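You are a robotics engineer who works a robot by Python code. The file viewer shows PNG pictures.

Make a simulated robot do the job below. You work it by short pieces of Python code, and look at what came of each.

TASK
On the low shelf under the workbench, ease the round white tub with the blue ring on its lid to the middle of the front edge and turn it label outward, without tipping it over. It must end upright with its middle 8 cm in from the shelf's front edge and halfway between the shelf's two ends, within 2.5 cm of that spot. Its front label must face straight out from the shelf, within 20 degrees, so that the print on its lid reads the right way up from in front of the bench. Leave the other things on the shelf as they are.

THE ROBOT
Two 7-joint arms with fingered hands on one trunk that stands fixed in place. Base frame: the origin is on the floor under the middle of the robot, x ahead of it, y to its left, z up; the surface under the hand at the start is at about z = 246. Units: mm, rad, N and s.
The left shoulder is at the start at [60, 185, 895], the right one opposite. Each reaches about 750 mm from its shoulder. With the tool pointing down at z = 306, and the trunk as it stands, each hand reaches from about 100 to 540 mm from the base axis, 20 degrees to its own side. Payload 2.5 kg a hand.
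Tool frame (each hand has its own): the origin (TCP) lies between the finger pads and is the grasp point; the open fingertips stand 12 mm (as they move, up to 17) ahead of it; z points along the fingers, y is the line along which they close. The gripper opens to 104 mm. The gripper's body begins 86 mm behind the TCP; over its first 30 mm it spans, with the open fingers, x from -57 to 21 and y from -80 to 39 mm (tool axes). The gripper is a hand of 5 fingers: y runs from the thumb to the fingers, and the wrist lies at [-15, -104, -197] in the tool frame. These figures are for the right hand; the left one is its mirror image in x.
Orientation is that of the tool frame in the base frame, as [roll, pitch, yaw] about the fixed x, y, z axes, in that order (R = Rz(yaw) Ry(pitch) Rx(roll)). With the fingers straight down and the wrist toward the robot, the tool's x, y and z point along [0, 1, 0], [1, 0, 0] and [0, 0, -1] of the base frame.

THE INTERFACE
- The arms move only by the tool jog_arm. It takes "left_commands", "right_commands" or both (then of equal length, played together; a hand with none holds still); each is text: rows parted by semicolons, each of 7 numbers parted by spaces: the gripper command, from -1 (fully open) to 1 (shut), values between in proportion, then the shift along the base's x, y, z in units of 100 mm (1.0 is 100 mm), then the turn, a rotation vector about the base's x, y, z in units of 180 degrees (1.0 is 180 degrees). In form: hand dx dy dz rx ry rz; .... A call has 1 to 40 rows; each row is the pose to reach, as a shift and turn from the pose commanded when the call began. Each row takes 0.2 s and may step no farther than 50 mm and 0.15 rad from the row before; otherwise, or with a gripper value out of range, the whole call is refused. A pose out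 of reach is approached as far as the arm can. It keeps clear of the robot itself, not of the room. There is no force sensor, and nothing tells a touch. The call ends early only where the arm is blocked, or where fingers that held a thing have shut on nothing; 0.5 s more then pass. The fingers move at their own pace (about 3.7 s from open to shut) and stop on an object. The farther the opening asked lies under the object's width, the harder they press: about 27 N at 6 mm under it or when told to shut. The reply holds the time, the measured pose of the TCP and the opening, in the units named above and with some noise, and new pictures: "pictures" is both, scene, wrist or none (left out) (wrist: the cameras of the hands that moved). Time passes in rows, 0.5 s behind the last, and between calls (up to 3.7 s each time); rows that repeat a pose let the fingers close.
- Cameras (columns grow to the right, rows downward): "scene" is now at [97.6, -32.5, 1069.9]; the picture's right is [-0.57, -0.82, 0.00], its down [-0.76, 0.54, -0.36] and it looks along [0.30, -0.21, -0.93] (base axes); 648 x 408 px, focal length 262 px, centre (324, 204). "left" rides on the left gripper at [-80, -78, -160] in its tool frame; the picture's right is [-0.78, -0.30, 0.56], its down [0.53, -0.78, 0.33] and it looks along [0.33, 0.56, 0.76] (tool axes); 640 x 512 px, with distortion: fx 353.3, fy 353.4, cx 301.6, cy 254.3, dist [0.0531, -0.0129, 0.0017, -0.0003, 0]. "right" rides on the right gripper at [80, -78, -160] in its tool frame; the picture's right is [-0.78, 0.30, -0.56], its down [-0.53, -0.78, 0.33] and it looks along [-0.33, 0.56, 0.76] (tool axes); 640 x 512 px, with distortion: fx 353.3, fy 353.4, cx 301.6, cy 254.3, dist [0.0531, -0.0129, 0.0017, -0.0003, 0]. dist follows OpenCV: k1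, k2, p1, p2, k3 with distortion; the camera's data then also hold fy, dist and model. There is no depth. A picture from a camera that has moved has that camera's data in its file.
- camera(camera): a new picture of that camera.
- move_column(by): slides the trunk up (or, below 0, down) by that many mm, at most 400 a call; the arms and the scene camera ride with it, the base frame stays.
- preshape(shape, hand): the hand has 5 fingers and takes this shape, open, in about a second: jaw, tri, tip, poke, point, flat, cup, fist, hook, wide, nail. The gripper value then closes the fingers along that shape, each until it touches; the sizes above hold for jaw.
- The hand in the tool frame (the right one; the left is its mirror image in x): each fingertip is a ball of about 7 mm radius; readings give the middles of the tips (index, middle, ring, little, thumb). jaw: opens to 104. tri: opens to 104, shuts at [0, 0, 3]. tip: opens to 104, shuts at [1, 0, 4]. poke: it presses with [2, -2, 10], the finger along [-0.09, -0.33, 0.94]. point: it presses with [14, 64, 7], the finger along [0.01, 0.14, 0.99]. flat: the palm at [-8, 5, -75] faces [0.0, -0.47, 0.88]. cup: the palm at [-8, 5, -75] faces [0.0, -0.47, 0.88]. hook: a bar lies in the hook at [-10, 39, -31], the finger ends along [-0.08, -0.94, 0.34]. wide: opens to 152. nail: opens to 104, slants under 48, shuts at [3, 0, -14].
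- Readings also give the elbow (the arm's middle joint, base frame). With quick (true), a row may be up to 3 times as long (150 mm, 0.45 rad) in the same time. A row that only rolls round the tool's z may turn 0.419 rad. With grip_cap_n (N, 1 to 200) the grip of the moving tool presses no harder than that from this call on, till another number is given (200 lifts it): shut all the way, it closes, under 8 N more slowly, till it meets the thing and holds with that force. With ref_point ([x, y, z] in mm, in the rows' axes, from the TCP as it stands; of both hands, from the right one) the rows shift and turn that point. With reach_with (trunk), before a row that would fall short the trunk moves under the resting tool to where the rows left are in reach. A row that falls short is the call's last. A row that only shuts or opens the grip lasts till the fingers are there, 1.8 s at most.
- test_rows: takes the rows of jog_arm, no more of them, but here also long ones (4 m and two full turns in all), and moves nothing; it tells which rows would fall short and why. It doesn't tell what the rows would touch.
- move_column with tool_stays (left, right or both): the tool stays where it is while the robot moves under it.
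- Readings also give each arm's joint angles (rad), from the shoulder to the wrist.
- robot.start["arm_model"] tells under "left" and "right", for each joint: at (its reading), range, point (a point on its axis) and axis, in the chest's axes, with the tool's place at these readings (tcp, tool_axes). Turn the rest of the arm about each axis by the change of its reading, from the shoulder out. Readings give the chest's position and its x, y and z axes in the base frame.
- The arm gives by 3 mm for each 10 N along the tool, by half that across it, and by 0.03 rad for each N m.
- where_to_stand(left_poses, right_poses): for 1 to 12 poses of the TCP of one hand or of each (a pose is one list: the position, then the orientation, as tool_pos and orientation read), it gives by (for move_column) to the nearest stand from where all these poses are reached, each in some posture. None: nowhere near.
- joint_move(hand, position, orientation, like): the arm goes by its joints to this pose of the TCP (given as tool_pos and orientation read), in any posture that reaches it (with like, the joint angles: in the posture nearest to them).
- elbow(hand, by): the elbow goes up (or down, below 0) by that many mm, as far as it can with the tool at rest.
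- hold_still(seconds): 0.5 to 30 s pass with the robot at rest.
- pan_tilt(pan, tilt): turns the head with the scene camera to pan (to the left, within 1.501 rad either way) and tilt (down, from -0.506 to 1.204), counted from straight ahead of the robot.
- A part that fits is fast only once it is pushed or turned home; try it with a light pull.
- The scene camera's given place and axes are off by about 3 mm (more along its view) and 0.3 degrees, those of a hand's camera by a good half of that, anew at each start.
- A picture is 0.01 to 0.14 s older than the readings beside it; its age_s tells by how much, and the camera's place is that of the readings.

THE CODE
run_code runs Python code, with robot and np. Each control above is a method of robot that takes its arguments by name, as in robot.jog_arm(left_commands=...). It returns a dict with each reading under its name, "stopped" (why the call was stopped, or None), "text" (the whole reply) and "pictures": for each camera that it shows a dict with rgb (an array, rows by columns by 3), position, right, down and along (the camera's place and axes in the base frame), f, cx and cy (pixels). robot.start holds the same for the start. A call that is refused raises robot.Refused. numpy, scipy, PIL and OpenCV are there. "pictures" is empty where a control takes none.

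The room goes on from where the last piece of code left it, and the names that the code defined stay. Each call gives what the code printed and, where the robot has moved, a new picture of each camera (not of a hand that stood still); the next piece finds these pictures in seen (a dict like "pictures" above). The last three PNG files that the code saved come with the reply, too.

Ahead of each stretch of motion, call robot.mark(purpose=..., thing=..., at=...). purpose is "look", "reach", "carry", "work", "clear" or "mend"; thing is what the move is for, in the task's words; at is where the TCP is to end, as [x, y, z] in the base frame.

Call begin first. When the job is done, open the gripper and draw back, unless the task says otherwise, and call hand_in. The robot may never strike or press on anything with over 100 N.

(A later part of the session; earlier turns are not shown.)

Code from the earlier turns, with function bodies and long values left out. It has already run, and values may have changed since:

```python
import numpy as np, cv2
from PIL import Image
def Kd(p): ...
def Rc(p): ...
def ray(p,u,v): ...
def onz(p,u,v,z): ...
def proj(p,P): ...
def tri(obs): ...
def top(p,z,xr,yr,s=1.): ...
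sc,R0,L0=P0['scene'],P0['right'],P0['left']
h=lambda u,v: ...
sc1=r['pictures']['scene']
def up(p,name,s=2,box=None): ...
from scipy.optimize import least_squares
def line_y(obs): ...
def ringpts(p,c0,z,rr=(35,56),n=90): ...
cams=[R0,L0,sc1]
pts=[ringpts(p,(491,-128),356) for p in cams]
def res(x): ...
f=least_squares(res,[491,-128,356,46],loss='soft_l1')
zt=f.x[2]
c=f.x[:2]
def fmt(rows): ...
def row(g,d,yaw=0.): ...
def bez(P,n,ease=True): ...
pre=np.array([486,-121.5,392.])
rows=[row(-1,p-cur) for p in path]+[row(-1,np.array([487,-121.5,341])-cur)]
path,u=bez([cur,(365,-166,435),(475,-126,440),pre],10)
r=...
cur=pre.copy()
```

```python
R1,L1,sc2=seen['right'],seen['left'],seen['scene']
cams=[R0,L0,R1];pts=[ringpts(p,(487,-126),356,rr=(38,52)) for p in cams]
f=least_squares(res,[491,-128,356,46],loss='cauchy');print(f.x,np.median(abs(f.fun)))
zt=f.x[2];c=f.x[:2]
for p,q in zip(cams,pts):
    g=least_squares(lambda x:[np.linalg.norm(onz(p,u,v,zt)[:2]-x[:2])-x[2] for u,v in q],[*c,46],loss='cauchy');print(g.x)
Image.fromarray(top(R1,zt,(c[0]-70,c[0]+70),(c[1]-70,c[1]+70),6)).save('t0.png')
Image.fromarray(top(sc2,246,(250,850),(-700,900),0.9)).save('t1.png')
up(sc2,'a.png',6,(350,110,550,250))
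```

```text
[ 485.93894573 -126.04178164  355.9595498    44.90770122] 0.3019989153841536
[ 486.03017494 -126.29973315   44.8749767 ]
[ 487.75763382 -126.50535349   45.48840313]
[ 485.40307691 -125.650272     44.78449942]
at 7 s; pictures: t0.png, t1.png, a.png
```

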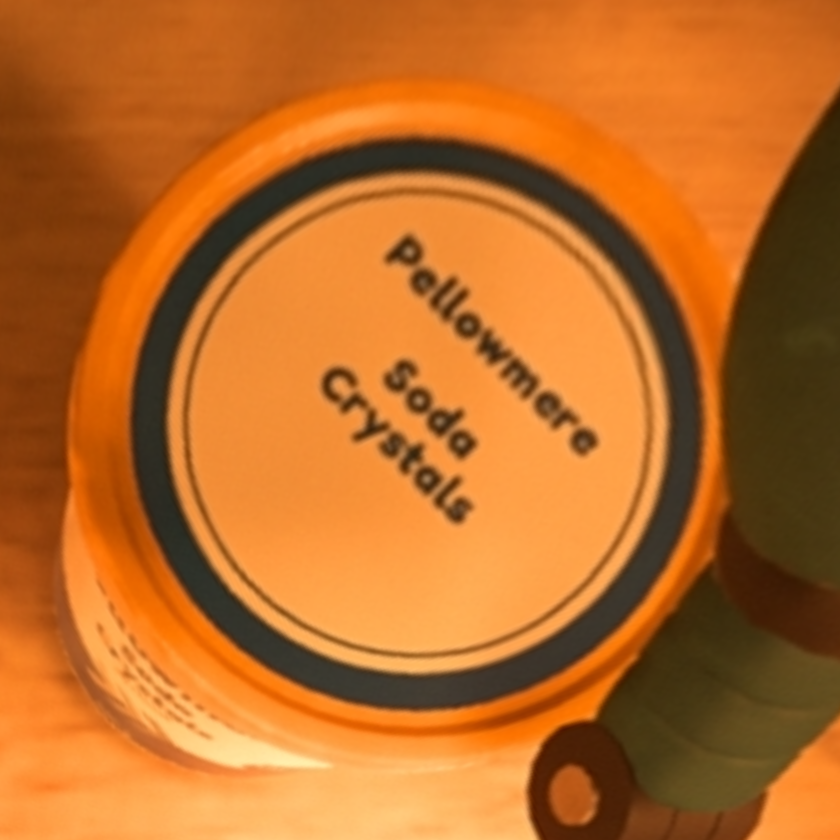

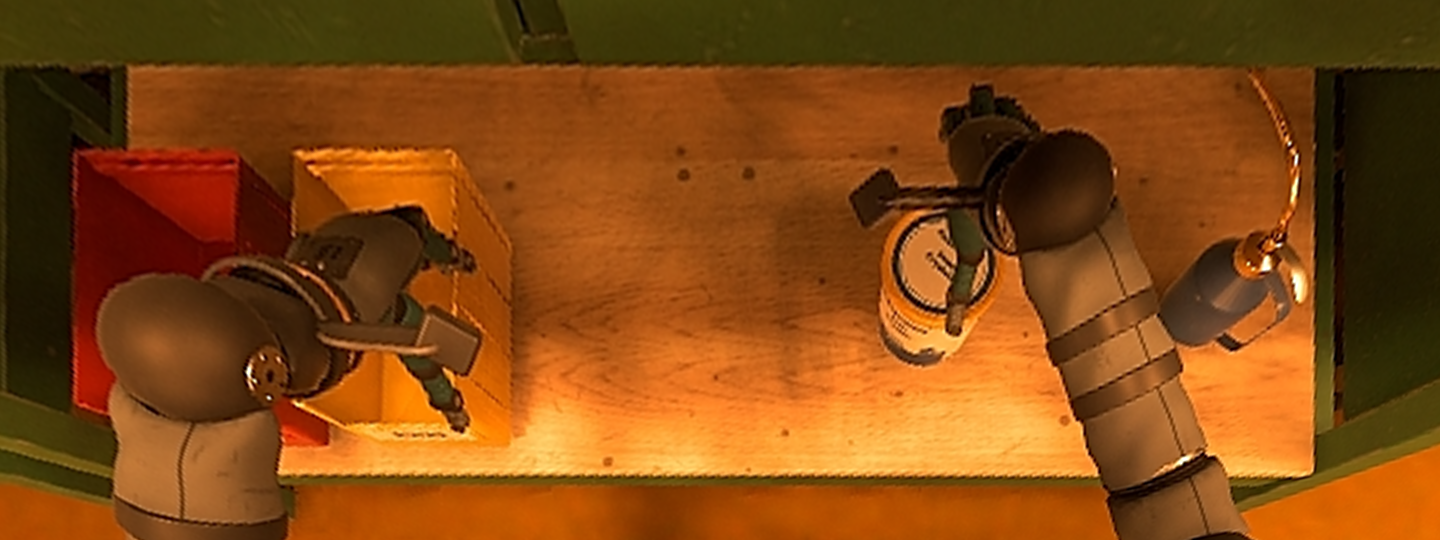

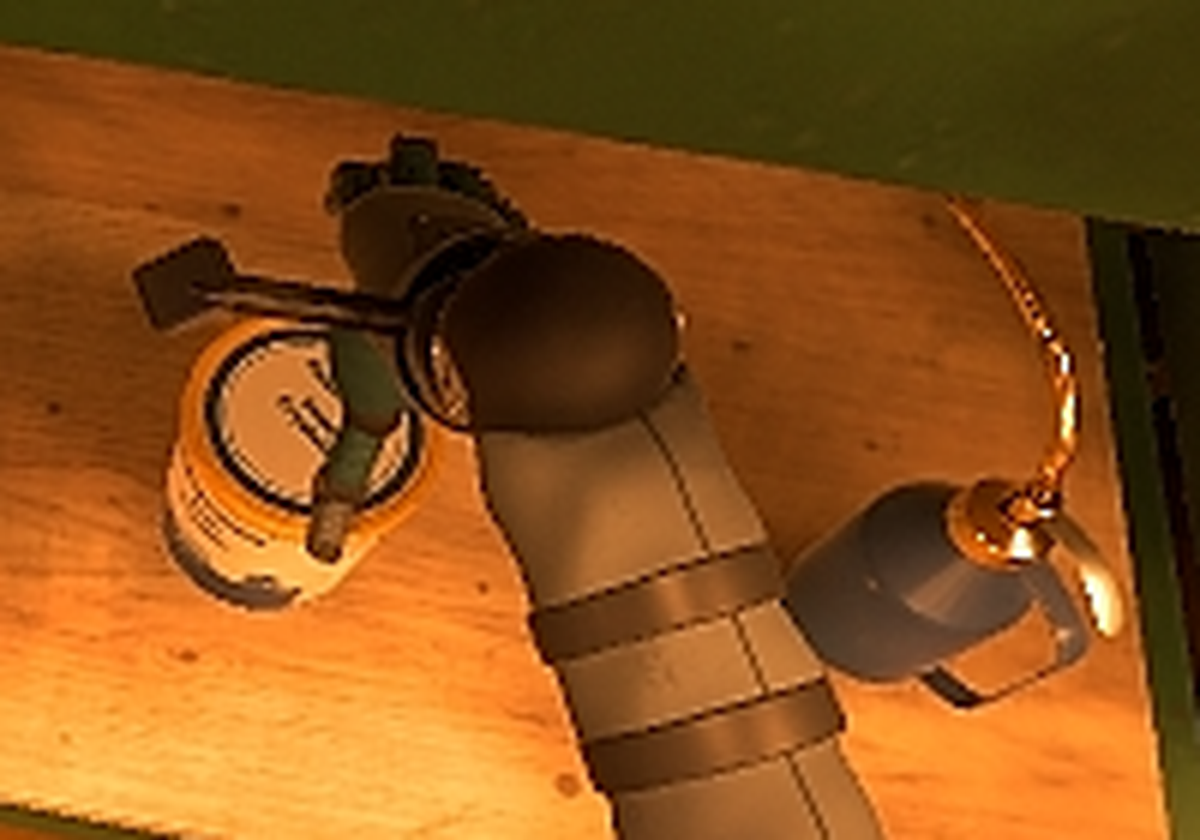

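```python
G=np.array([486.5,-121.2,338.])
robot.mark(purpose="reach",thing="the round white tub with the blue ring on its lid",at=G.tolist())
rows=[row(g,(G-cur)*s) for g,s in [(-1,.12),(-1,.4),(-.95,.7),(-.88,.92),(-.8,1)]]+[row(1,G-cur)]
r=robot.jog_arm(right_commands=fmt(rows),grip_cap_n=20);cur=G.copy();print(r['text'])
```

```text
clock: 10.1
left_tool_pos: [354.9, 267.9, 474.3]
left_orientation: [-3.141, -0.001, 1.571]
left_opening: 103.8
left_shape: jaw
left_fingertips: [[-6.4, 58.4, 2.8], [11.1, 59.1, 4.0], [27.9, 59.7, 0.5], [42.9, 56.5, -18.0], [0.4, -59.4, 2.0]]
left_joint angles: [-0.288, 0.653, 0.182, 2.323, 0.536, -1.363, 0.323]
left_elbow: [18.6, 354.0, 583.9]
right_tool_pos: [485.9, -120.7, 340.2]
right_orientation: [3.141, -0.001, 1.574]
right_opening: 116.8
right_shape: wide
right_fingertips: [[6.1, 64.8, -3.4], [-11.0, 61.1, 3.6], [-27.5, 61.8, -2.1], [-42.6, 56.2, -19.2], [1.5, -60.8, 0.5]]
right_joint angles: [0.269, 0.251, -0.496, 1.491, 0.035, -1.037, 0.531]
right_elbow: [145.6, -240.9, 544.5]
right joints allow a turn about the tool's z of: [0.873, -1.571]
trunk travel left (down, up): [-350.0, 500.0]
chest position: [1.7, 0.6, 795.2]
chest axes: [[1.0, -0.0001, -0.0022], [0.0001, 1.0, -0.0008], [0.0022, 0.0008, 1.0]]
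head pan, tilt: [0.199, 1.15]
at 10 s; pictures: scene, right
```

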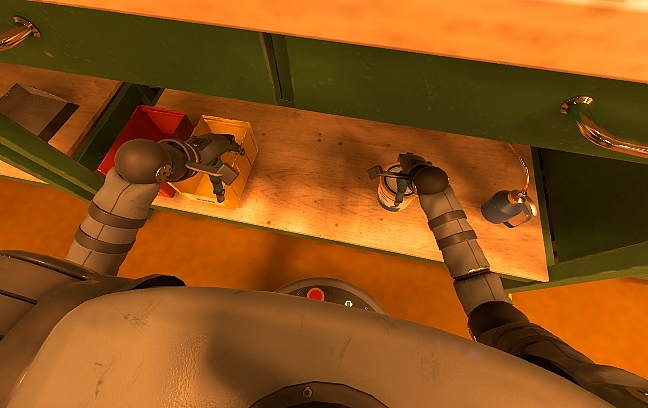

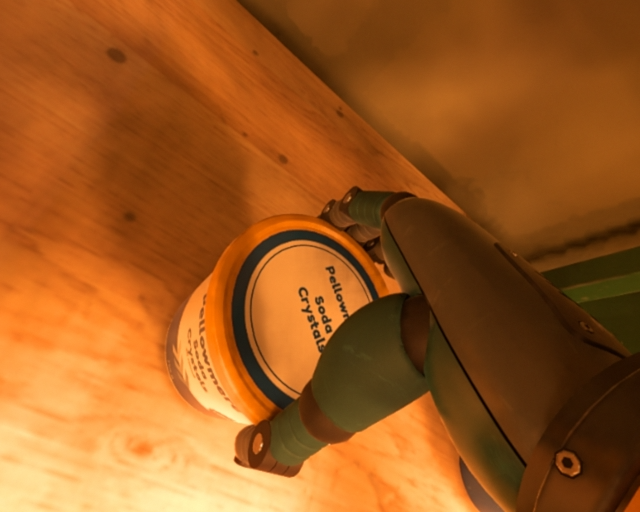

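```python
def ringfit(p,c0,z=356,rad=44.85):
    q=ringpts(p,c0,z,rr=(38,52),n=180)
    # keep points that are dark with light on both sides
    from scipy.ndimage import map_coordinates
    g=p['rgb'][...,0].astype(float);keep=[]
    for u_,v_ in q:
        X=onz(p,u_,v_,z);d=X-np.r_[c0,z];d/=np.linalg.norm(d);uv=proj(p,[X-4.2*d,X,X+4.5*d]);w=map_coordinates(g,[uv[:,1],uv[:,0]],order=1)
        if w[0]>w[1]+50 and w[2]>w[1]+50: keep.append((u_,v_))
    f=least_squares(lambda x:[np.linalg.norm(onz(p,u_,v_,x[2])[:2]-x[:2])-rad for u_,v_ in keep],[*c0,z],loss='cauchy',f_scale=.5)
    return f.x.round(1),len(keep),round(float(np.median(abs(f.fun))),2)
R2=seen['right'];print(ringfit(R1,(486,-126)),ringfit(R2,(486,-126)))
up(R2,'a.png',3.5,(150,170,430,490))
```

```text
(array([ 485.5, -125.8,  355.6]), 180, 0.04) (array([ 486.1, -126.3,  355.4]), 111, 0.03)
at 10 s; pictures: a.png
```

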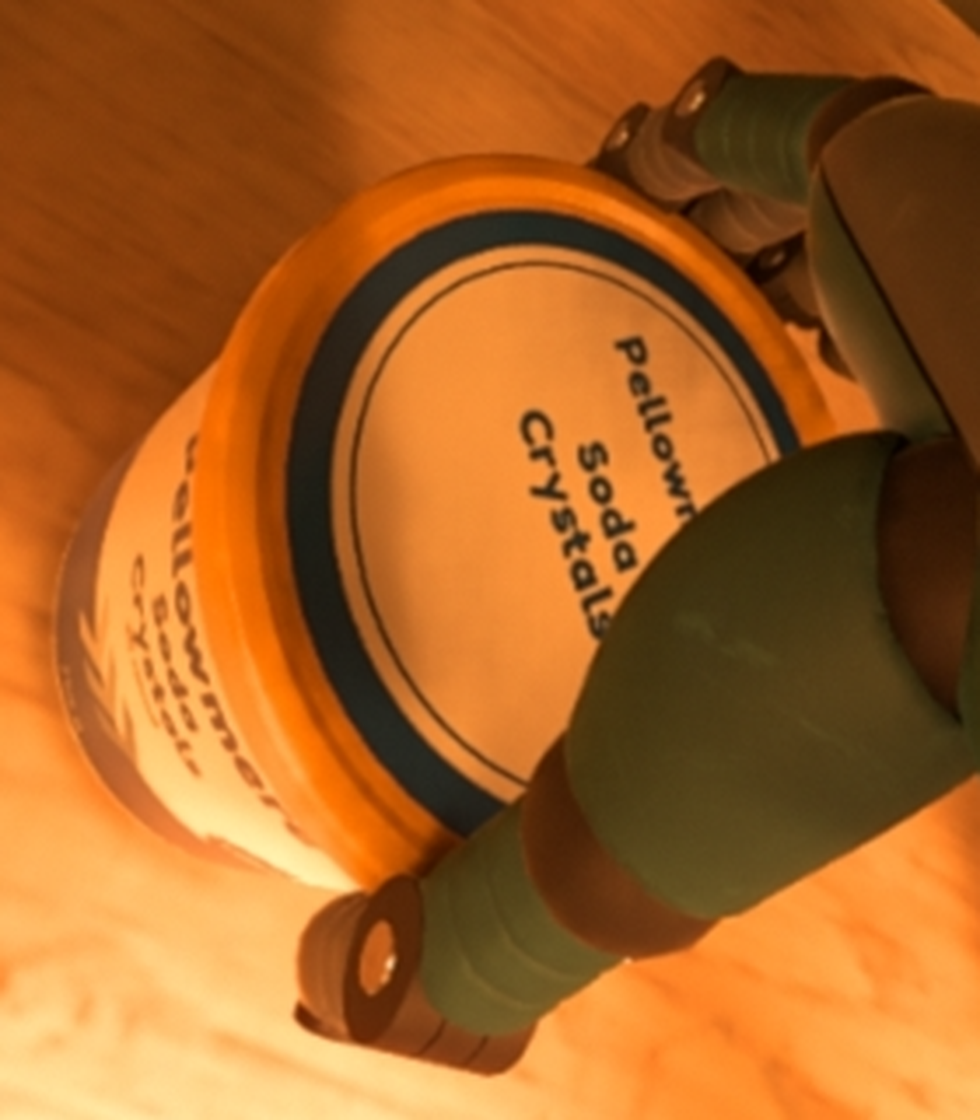

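```python
E=np.array([397.3,103.5,342.2]);TH=43.8;yaw=0.
robot.mark(purpose="carry",thing="the round white tub with the blue ring on its lid",at=E.tolist())
def pt(s): p=G*(1-s)+E*s; p[2]=E[2]; return p
ss=[0,.01,.035,.075,.12,.165,.2]
r=robot.jog_arm(right_commands=fmt([row(1,pt(s)-cur,TH*s-yaw) for s in ss]),pictures='wrist');cur=pt(ss[-1]);yaw=TH*ss[-1]
print(r['stopped'],cur,r['right_tool_pos'],r['right_orientation'],r['right_opening'],r['right_fingertips'])
R3=r['pictures']['right'];print(ringfit(R3,cur[:2]+[0,-5]))
up(R3,'a.png',3.5,(150,170,430,490))
```

```text
None [468.66 -76.26 342.2 ] [466.4, -75.5, 343.2] [-3.138, 0.004, 1.726] 115.1 [[7.1, 65.0, -1.7], [-11.4, 61.4, 3.3], [-27.9, 61.9, -1.9], [-43.3, 53.9, -17.8], [0.1, -61.0, -0.4]]
(array([468.1, -80.6, 359.4]), 112, 0.29)
at 13 s; pictures: scene, right, a.png
```

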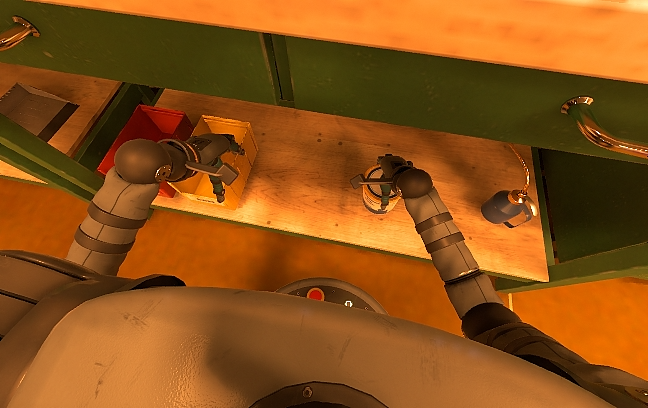

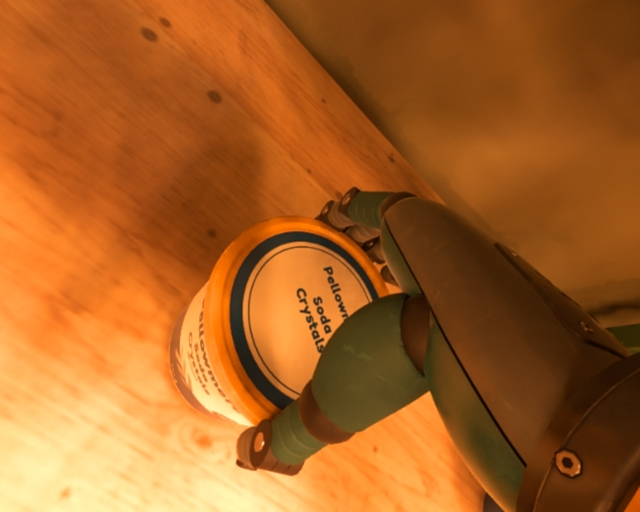

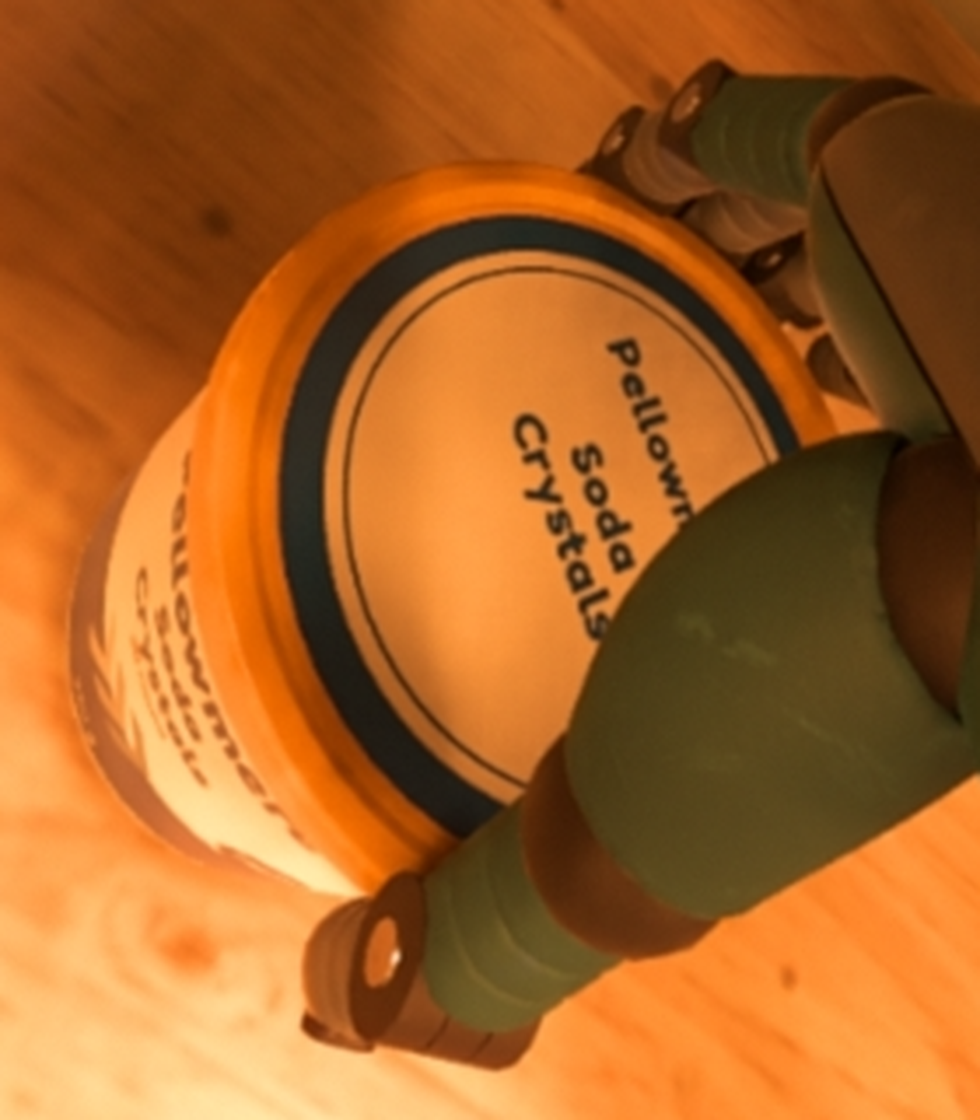

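```python
def ringfit5(p,c0,z=356,rad=44.85):
    from scipy.ndimage import map_coordinates
    q=ringpts(p,c0,z,rr=(38,52),n=180);g=p['rgb'][...,0].astype(float);keep=[]
    for u_,v_ in q:
        X=onz(p,u_,v_,z);d=X-np.r_[c0,z];d/=np.linalg.norm(d);uv=proj(p,[X-4.2*d,X,X+4.5*d]);w=map_coordinates(g,[uv[:,1],uv[:,0]],order=1)
        if w[0]>w[1]+50 and w[2]>w[1]+50: keep.append(ray(p,u_,v_)[1])
    D=np.array(keep);o=np.array(p['position'])
    def rs(x):
        n=np.array([x[3],x[4],1.]);t=((x[:3]-o)@n)/(D@n);return np.linalg.norm(o+D*t[:,None]-x[:3],axis=1)-rad
    f=least_squares(rs,[*c0,z,0,0],loss='cauchy',f_scale=.5)
    return f.x[:3].round(1),np.degrees(f.x[3:]).round(1),len(keep),round(float(np.median(abs(f.fun))),2)
print(ringfit5(R1,(486,-126)),ringfit5(R2,(486,-126)),ringfit5(R3,(468,-80),359),ringfit5(seen['right'],(468,-80),359),sep='\n')
print(r['text'])
```

```text
(array([ 485.5, -125.7,  355.7]), array([0.2, 0. ]), 180, 0.03)
(array([ 485.9, -126.1,  355.8]), array([ 0.2, -0.1]), 111, 0.03)
(array([468.7, -80.6, 359. ]), array([0.4, 2.1]), 112, 0.03)
(array([468.7, -80.6, 359. ]), array([0.4, 2.1]), 112, 0.03)
clock: 12.5
left_tool_pos: [355.2, 268.0, 474.3]
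left_orientation: [-3.141, -0.001, 1.571]
left_opening: 103.8
left_shape: jaw
left_fingertips: [[-6.4, 58.4, 2.8], [11.1, 59.1, 4.0], [27.9, 59.7, 0.5], [42.9, 56.5, -18.0], [0.4, -59.4, 2.0]]
left_joint angles: [-0.288, 0.653, 0.183, 2.327, 0.538, -1.363, 0.323]
left_elbow: [17.9, 351.7, 586.5]
right_tool_pos: [466.4, -75.5, 343.2]
right_orientation: [-3.138, 0.004, 1.726]
right_opening: 115.1
right_shape: wide
right_fingertips: [[7.1, 65.0, -1.7], [-11.4, 61.4, 3.3], [-27.9, 61.9, -1.9], [-43.3, 53.9, -17.8], [0.1, -61.0, -0.4]]
right_joint angles: [0.257, 0.227, -0.572, 1.546, 0.054, -1.054, 0.457]
right_elbow: [144.4, -234.2, 542.6]
right joints allow a turn about the tool's z of: [0.698, -1.745]
trunk travel left (down, up): [-350.0, 500.0]
chest position: [1.6, 0.4, 795.7]
chest axes: [[1.0, 0.0, -0.0032], [0.0, 1.0, -0.0008], [0.0032, 0.0008, 1.0]]
head pan, tilt: [0.199, 1.15]
at 13 s; pictures: none, as the robot has not moved
```

```python
E[2]=342.6
robot.mark(purpose="carry",thing="the round white tub with the blue ring on its lid",at=E.tolist())
ss=.2+.8*(1-np.cos(np.pi*np.linspace(0,1,19)[1:]))/2
r=robot.jog_arm(right_commands=fmt([row(1,pt(s)-cur,TH*s-yaw) for s in ss]),pictures='wrist');cur=pt(ss[-1]);yaw=TH*ss[-1]
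print(r['stopped'],cur,r['right_tool_pos'],r['right_orientation'],r['right_opening'],r['right_fingertips'])
R4=r['pictures']['right'];fit=ringfit5(R4,(400,99.5),359);print(fit)
L4=robot.camera(camera='left')['pictures']['left']
Image.fromarray(top(R4,fit[0][2],(330,470),(30,170),6)).save('t0.png');up(L4,'a.png',2)
```

```text
None [397.3 103.5 342.6] [396.2, 103.5, 343.4] [-3.134, 0.001, 2.34] 113.6 [[6.0, 66.0, -2.5], [-10.5, 61.3, 2.8], [-27.9, 61.5, -0.2], [-43.3, 55.0, -18.4], [0.7, -61.3, 0.3]]
(array([400.2,  99. , 356.5]), array([0.4, 1.2]), 113, 0.03)
at 17 s; pictures: scene, right, t0.png, a.png
```

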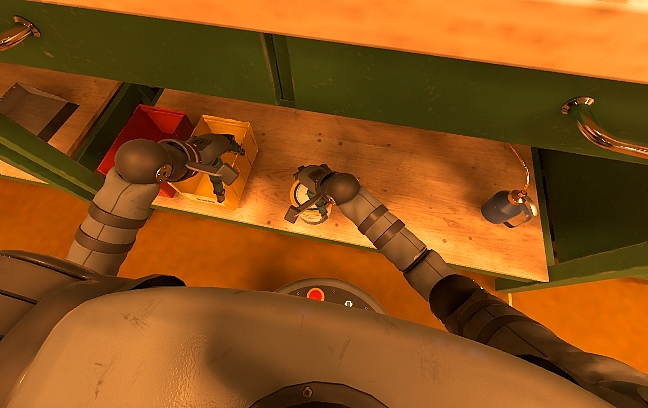

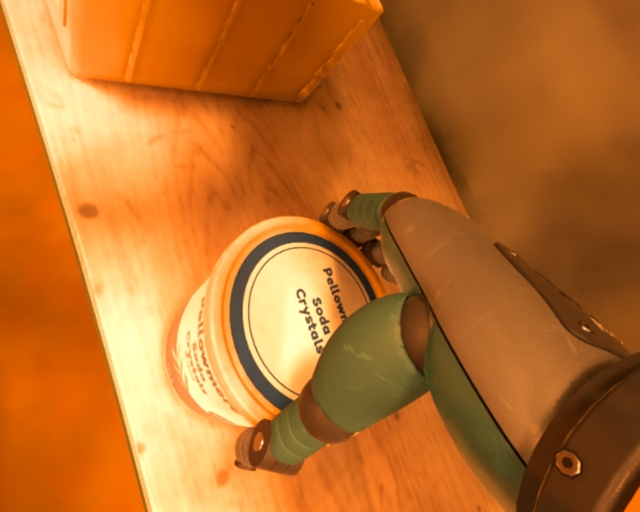

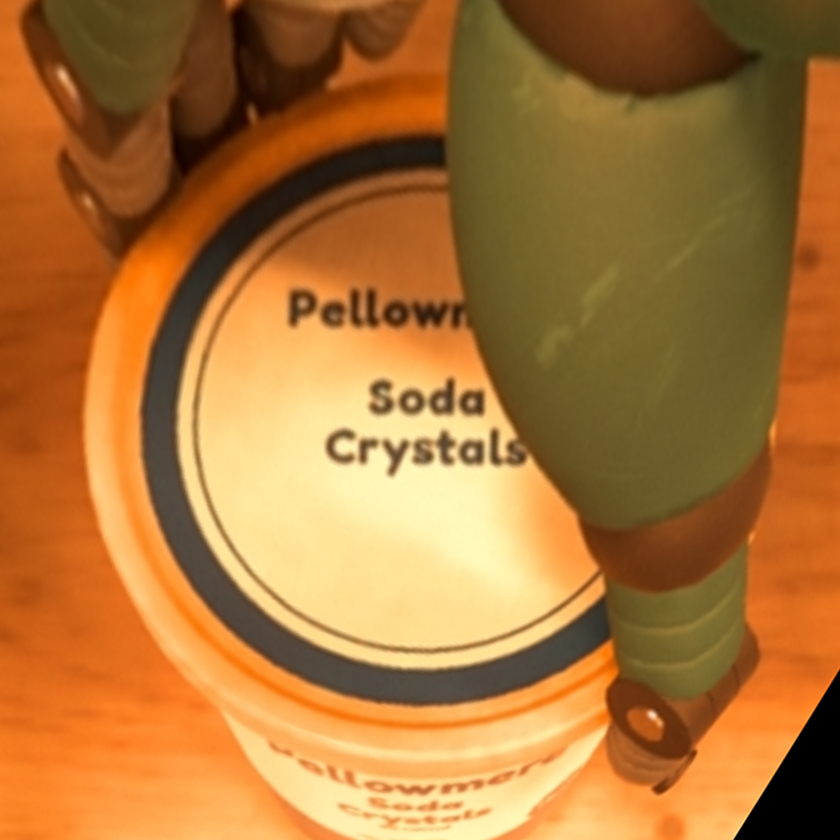

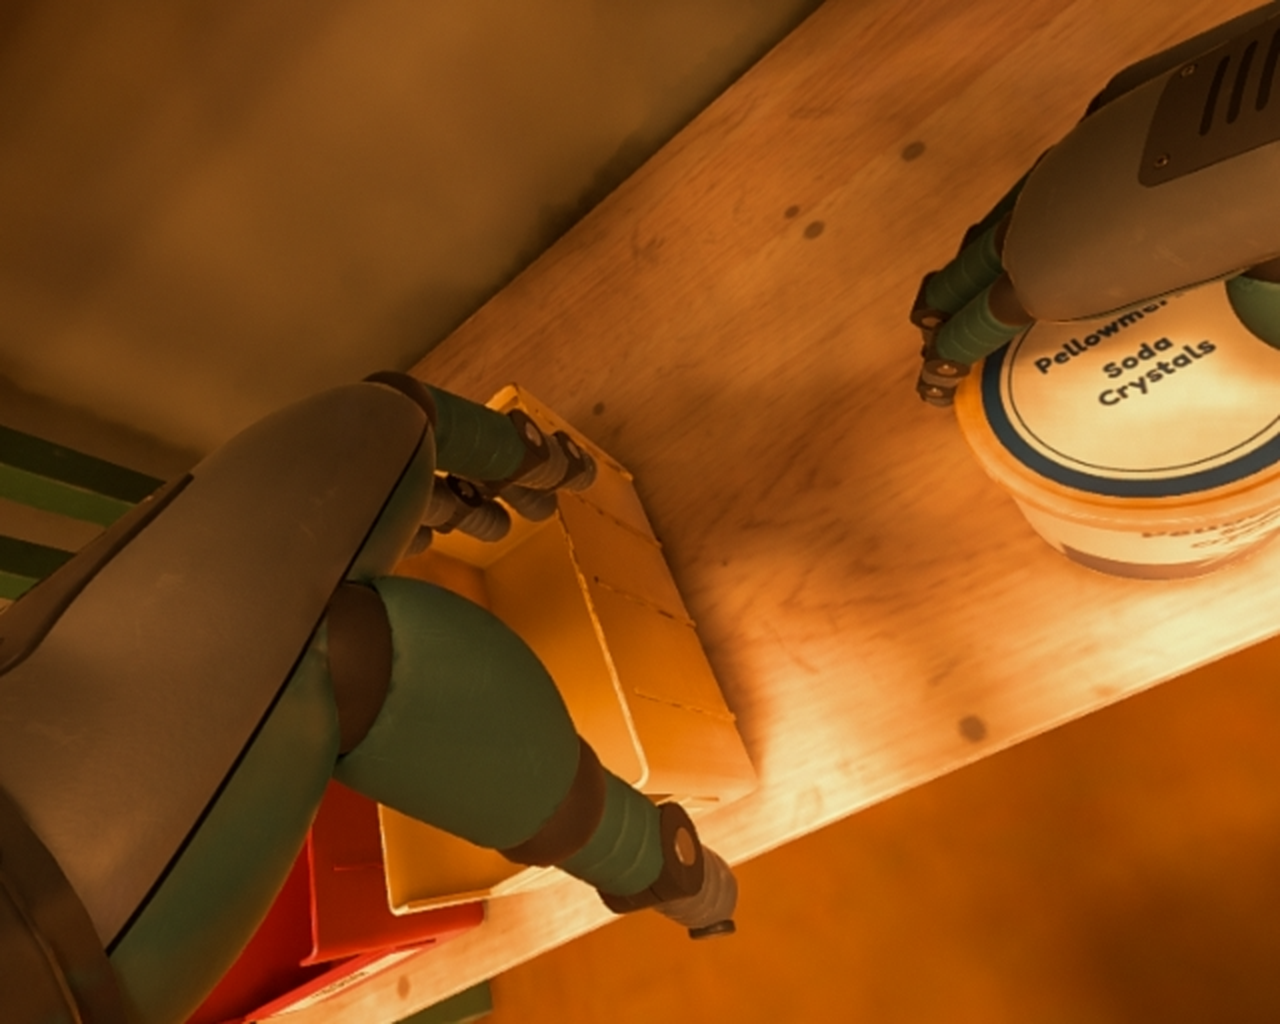

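```python
D=cur+[0,0,-2.];F=np.array([355,-45,455.])
path,u=bez([D,D+[0,0,110],(385,60,450),F],11)
rows=[row(1,D-cur),row(-1,D-cur)]+[row(-1,p-cur,-25*np.clip((s-.25)/.75,0,1)) for p,s in zip(path,u)]
print(path.round());t=robot.test_rows(right_commands=fmt(rows))['text'];print(t)
assert 'every row is in reach' in t
robot.mark(purpose="clear",thing="the round white tub with the blue ring on its lid",at=F.tolist())
r=robot.jog_arm(right_commands=fmt(rows[:2]));cur=D.copy();print(r['right_opening'],r['right_fingertips'])
if r['right_opening']>145:
    r=robot.jog_arm(right_commands=fmt([row(-1,p-cur,-25*np.clip((s-.25)/.75,0,1)) for p,s in zip(path,u)]));cur=F.copy();print(r['text'])
```

```text
[[397. 103. 345.]
 [397. 103. 359.]
 [397. 101. 380.]
 [395.  94. 406.]
 [390.  77. 431.]
 [382.  49. 445.]
 [373.  19. 451.]
 [366.  -7. 453.]
 [360. -28. 454.]
 [356. -41. 455.]
 [355. -45. 455.]]
every row is in reach
right fingertips at the last pose, as now bent (base frame): [[414.0, -18.0, 458.0], [415.0, -36.0, 453.0], [420.0, -52.0, 456.0], [419.0, -68.0, 474.0], [295.0, -64.0, 456.0]]
150.8 [[6.2, 82.0, -13.7], [-11.9, 82.8, -13.0], [-27.9, 83.9, -17.1], [-45.3, 78.4, -38.1], [-0.5, -82.8, -15.0]]
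clock: 21.9
left_tool_pos: [354.5, 269.2, 474.1]
left_orientation: [-3.141, -0.001, 1.571]
left_opening: 103.8
left_shape: jaw
left_fingertips: [[-6.4, 58.4, 2.8], [11.1, 59.1, 4.0], [27.9, 59.7, 0.5], [42.9, 56.5, -18.0], [0.4, -59.4, 2.0]]
left_joint angles: [-0.284, 0.653, 0.182, 2.323, 0.538, -1.365, 0.323]
left_elbow: [17.3, 351.6, 586.4]
right_tool_pos: [353.7, -46.6, 455.8]
right_orientation: [-3.139, -0.003, 1.903]
right_opening: 150.8
right_shape: wide
right_fingertips: [[6.2, 82.0, -13.7], [-11.9, 82.8, -13.0], [-27.9, 83.9, -17.1], [-45.3, 78.4, -38.1], [-0.5, -82.8, -15.0]]
right_joint angles: [0.188, 0.422, -0.74, 2.262, 0.129, -1.52, 0.567]
right_elbow: [119.7, -281.8, 549.6]
right joints allow a turn about the tool's z of: [1.047, -4.189]
trunk travel left (down, up): [-350.0, 500.0]
chest position: [1.9, -0.2, 795.1]
chest axes: [[1.0, 0.0, -0.002], [0.0, 1.0, -0.0009], [0.002, 0.0009, 1.0]]
head pan, tilt: [0.199, 1.15]
at 22 s; pictures: scene, right
```

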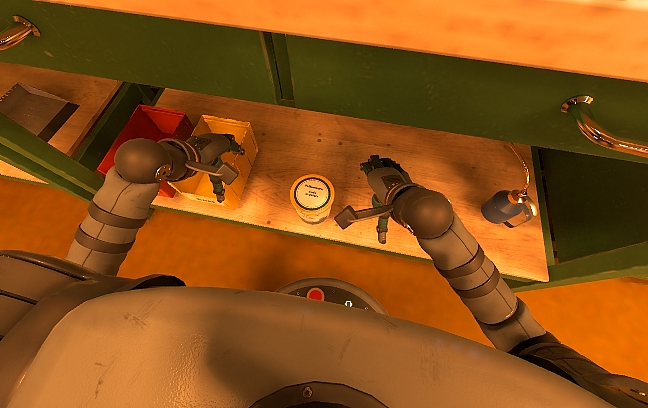

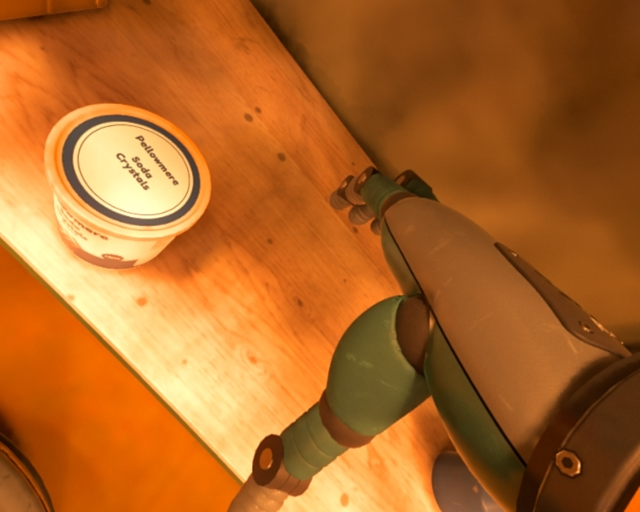

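```python
R5=seen['right'];print(ringfit5(R5,(400,99)),onz(R5,2,238,246),onz(R5,200,441,246))
Image.fromarray(top(R5,356,(330,470),(30,170),5)).save('t0.png')
Image.fromarray(top(seen['scene'],246,(250,850),(-700,900),0.9)).save('t1.png')
```

```text
(array([399. ,  97.5, 357.5]), array([-0.1, -0. ]), 180, 0.03) [321.43287651 134.75907149 246.        ] [ 319.18329548 -114.3752779   246.        ]
at 22 s; pictures: t0.png, t1.png
```

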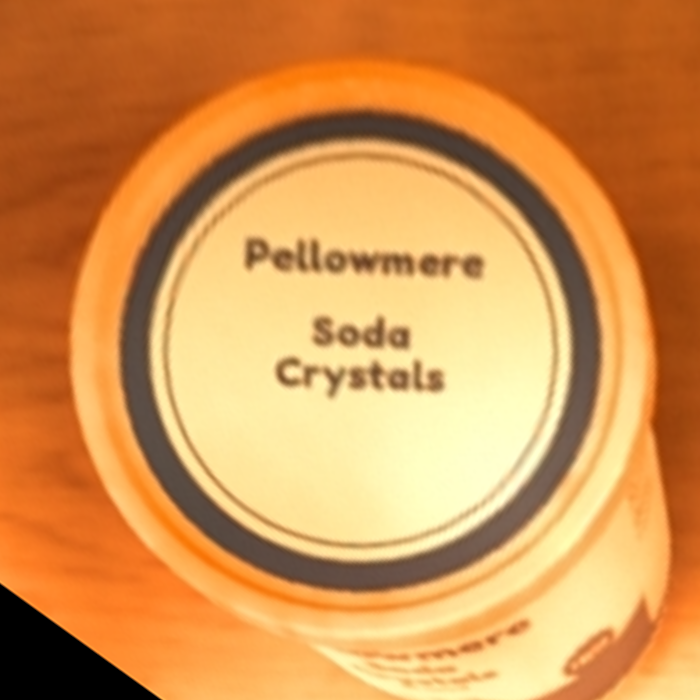

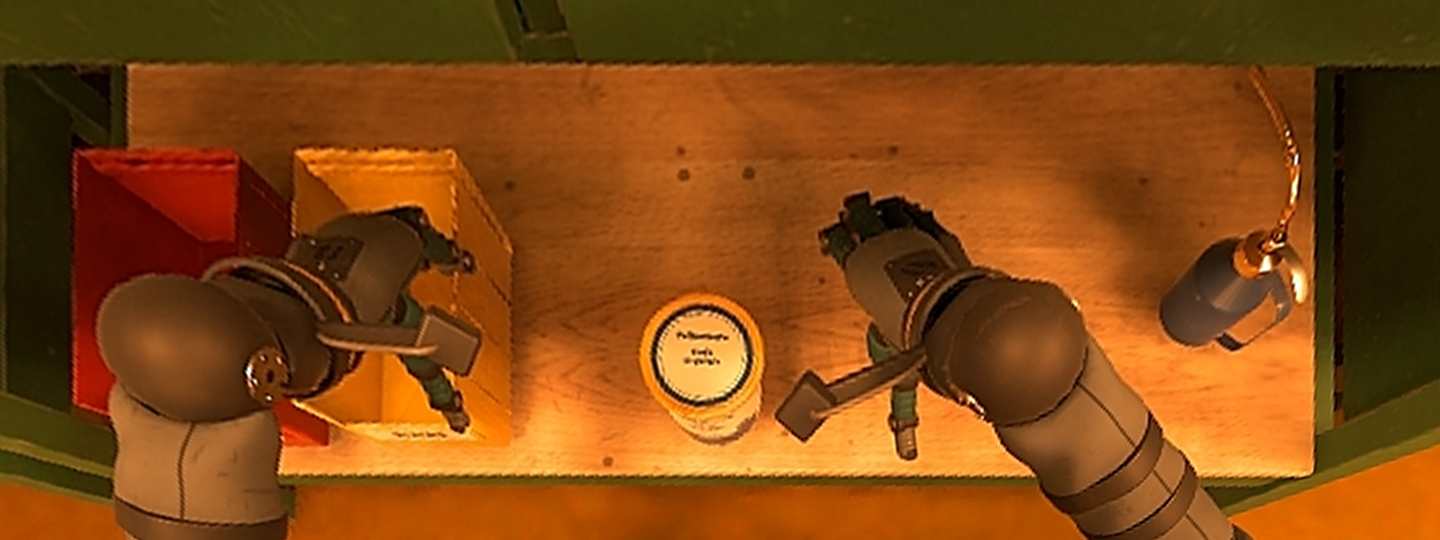

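Request:
hand_in()

```text
Handed in.
```

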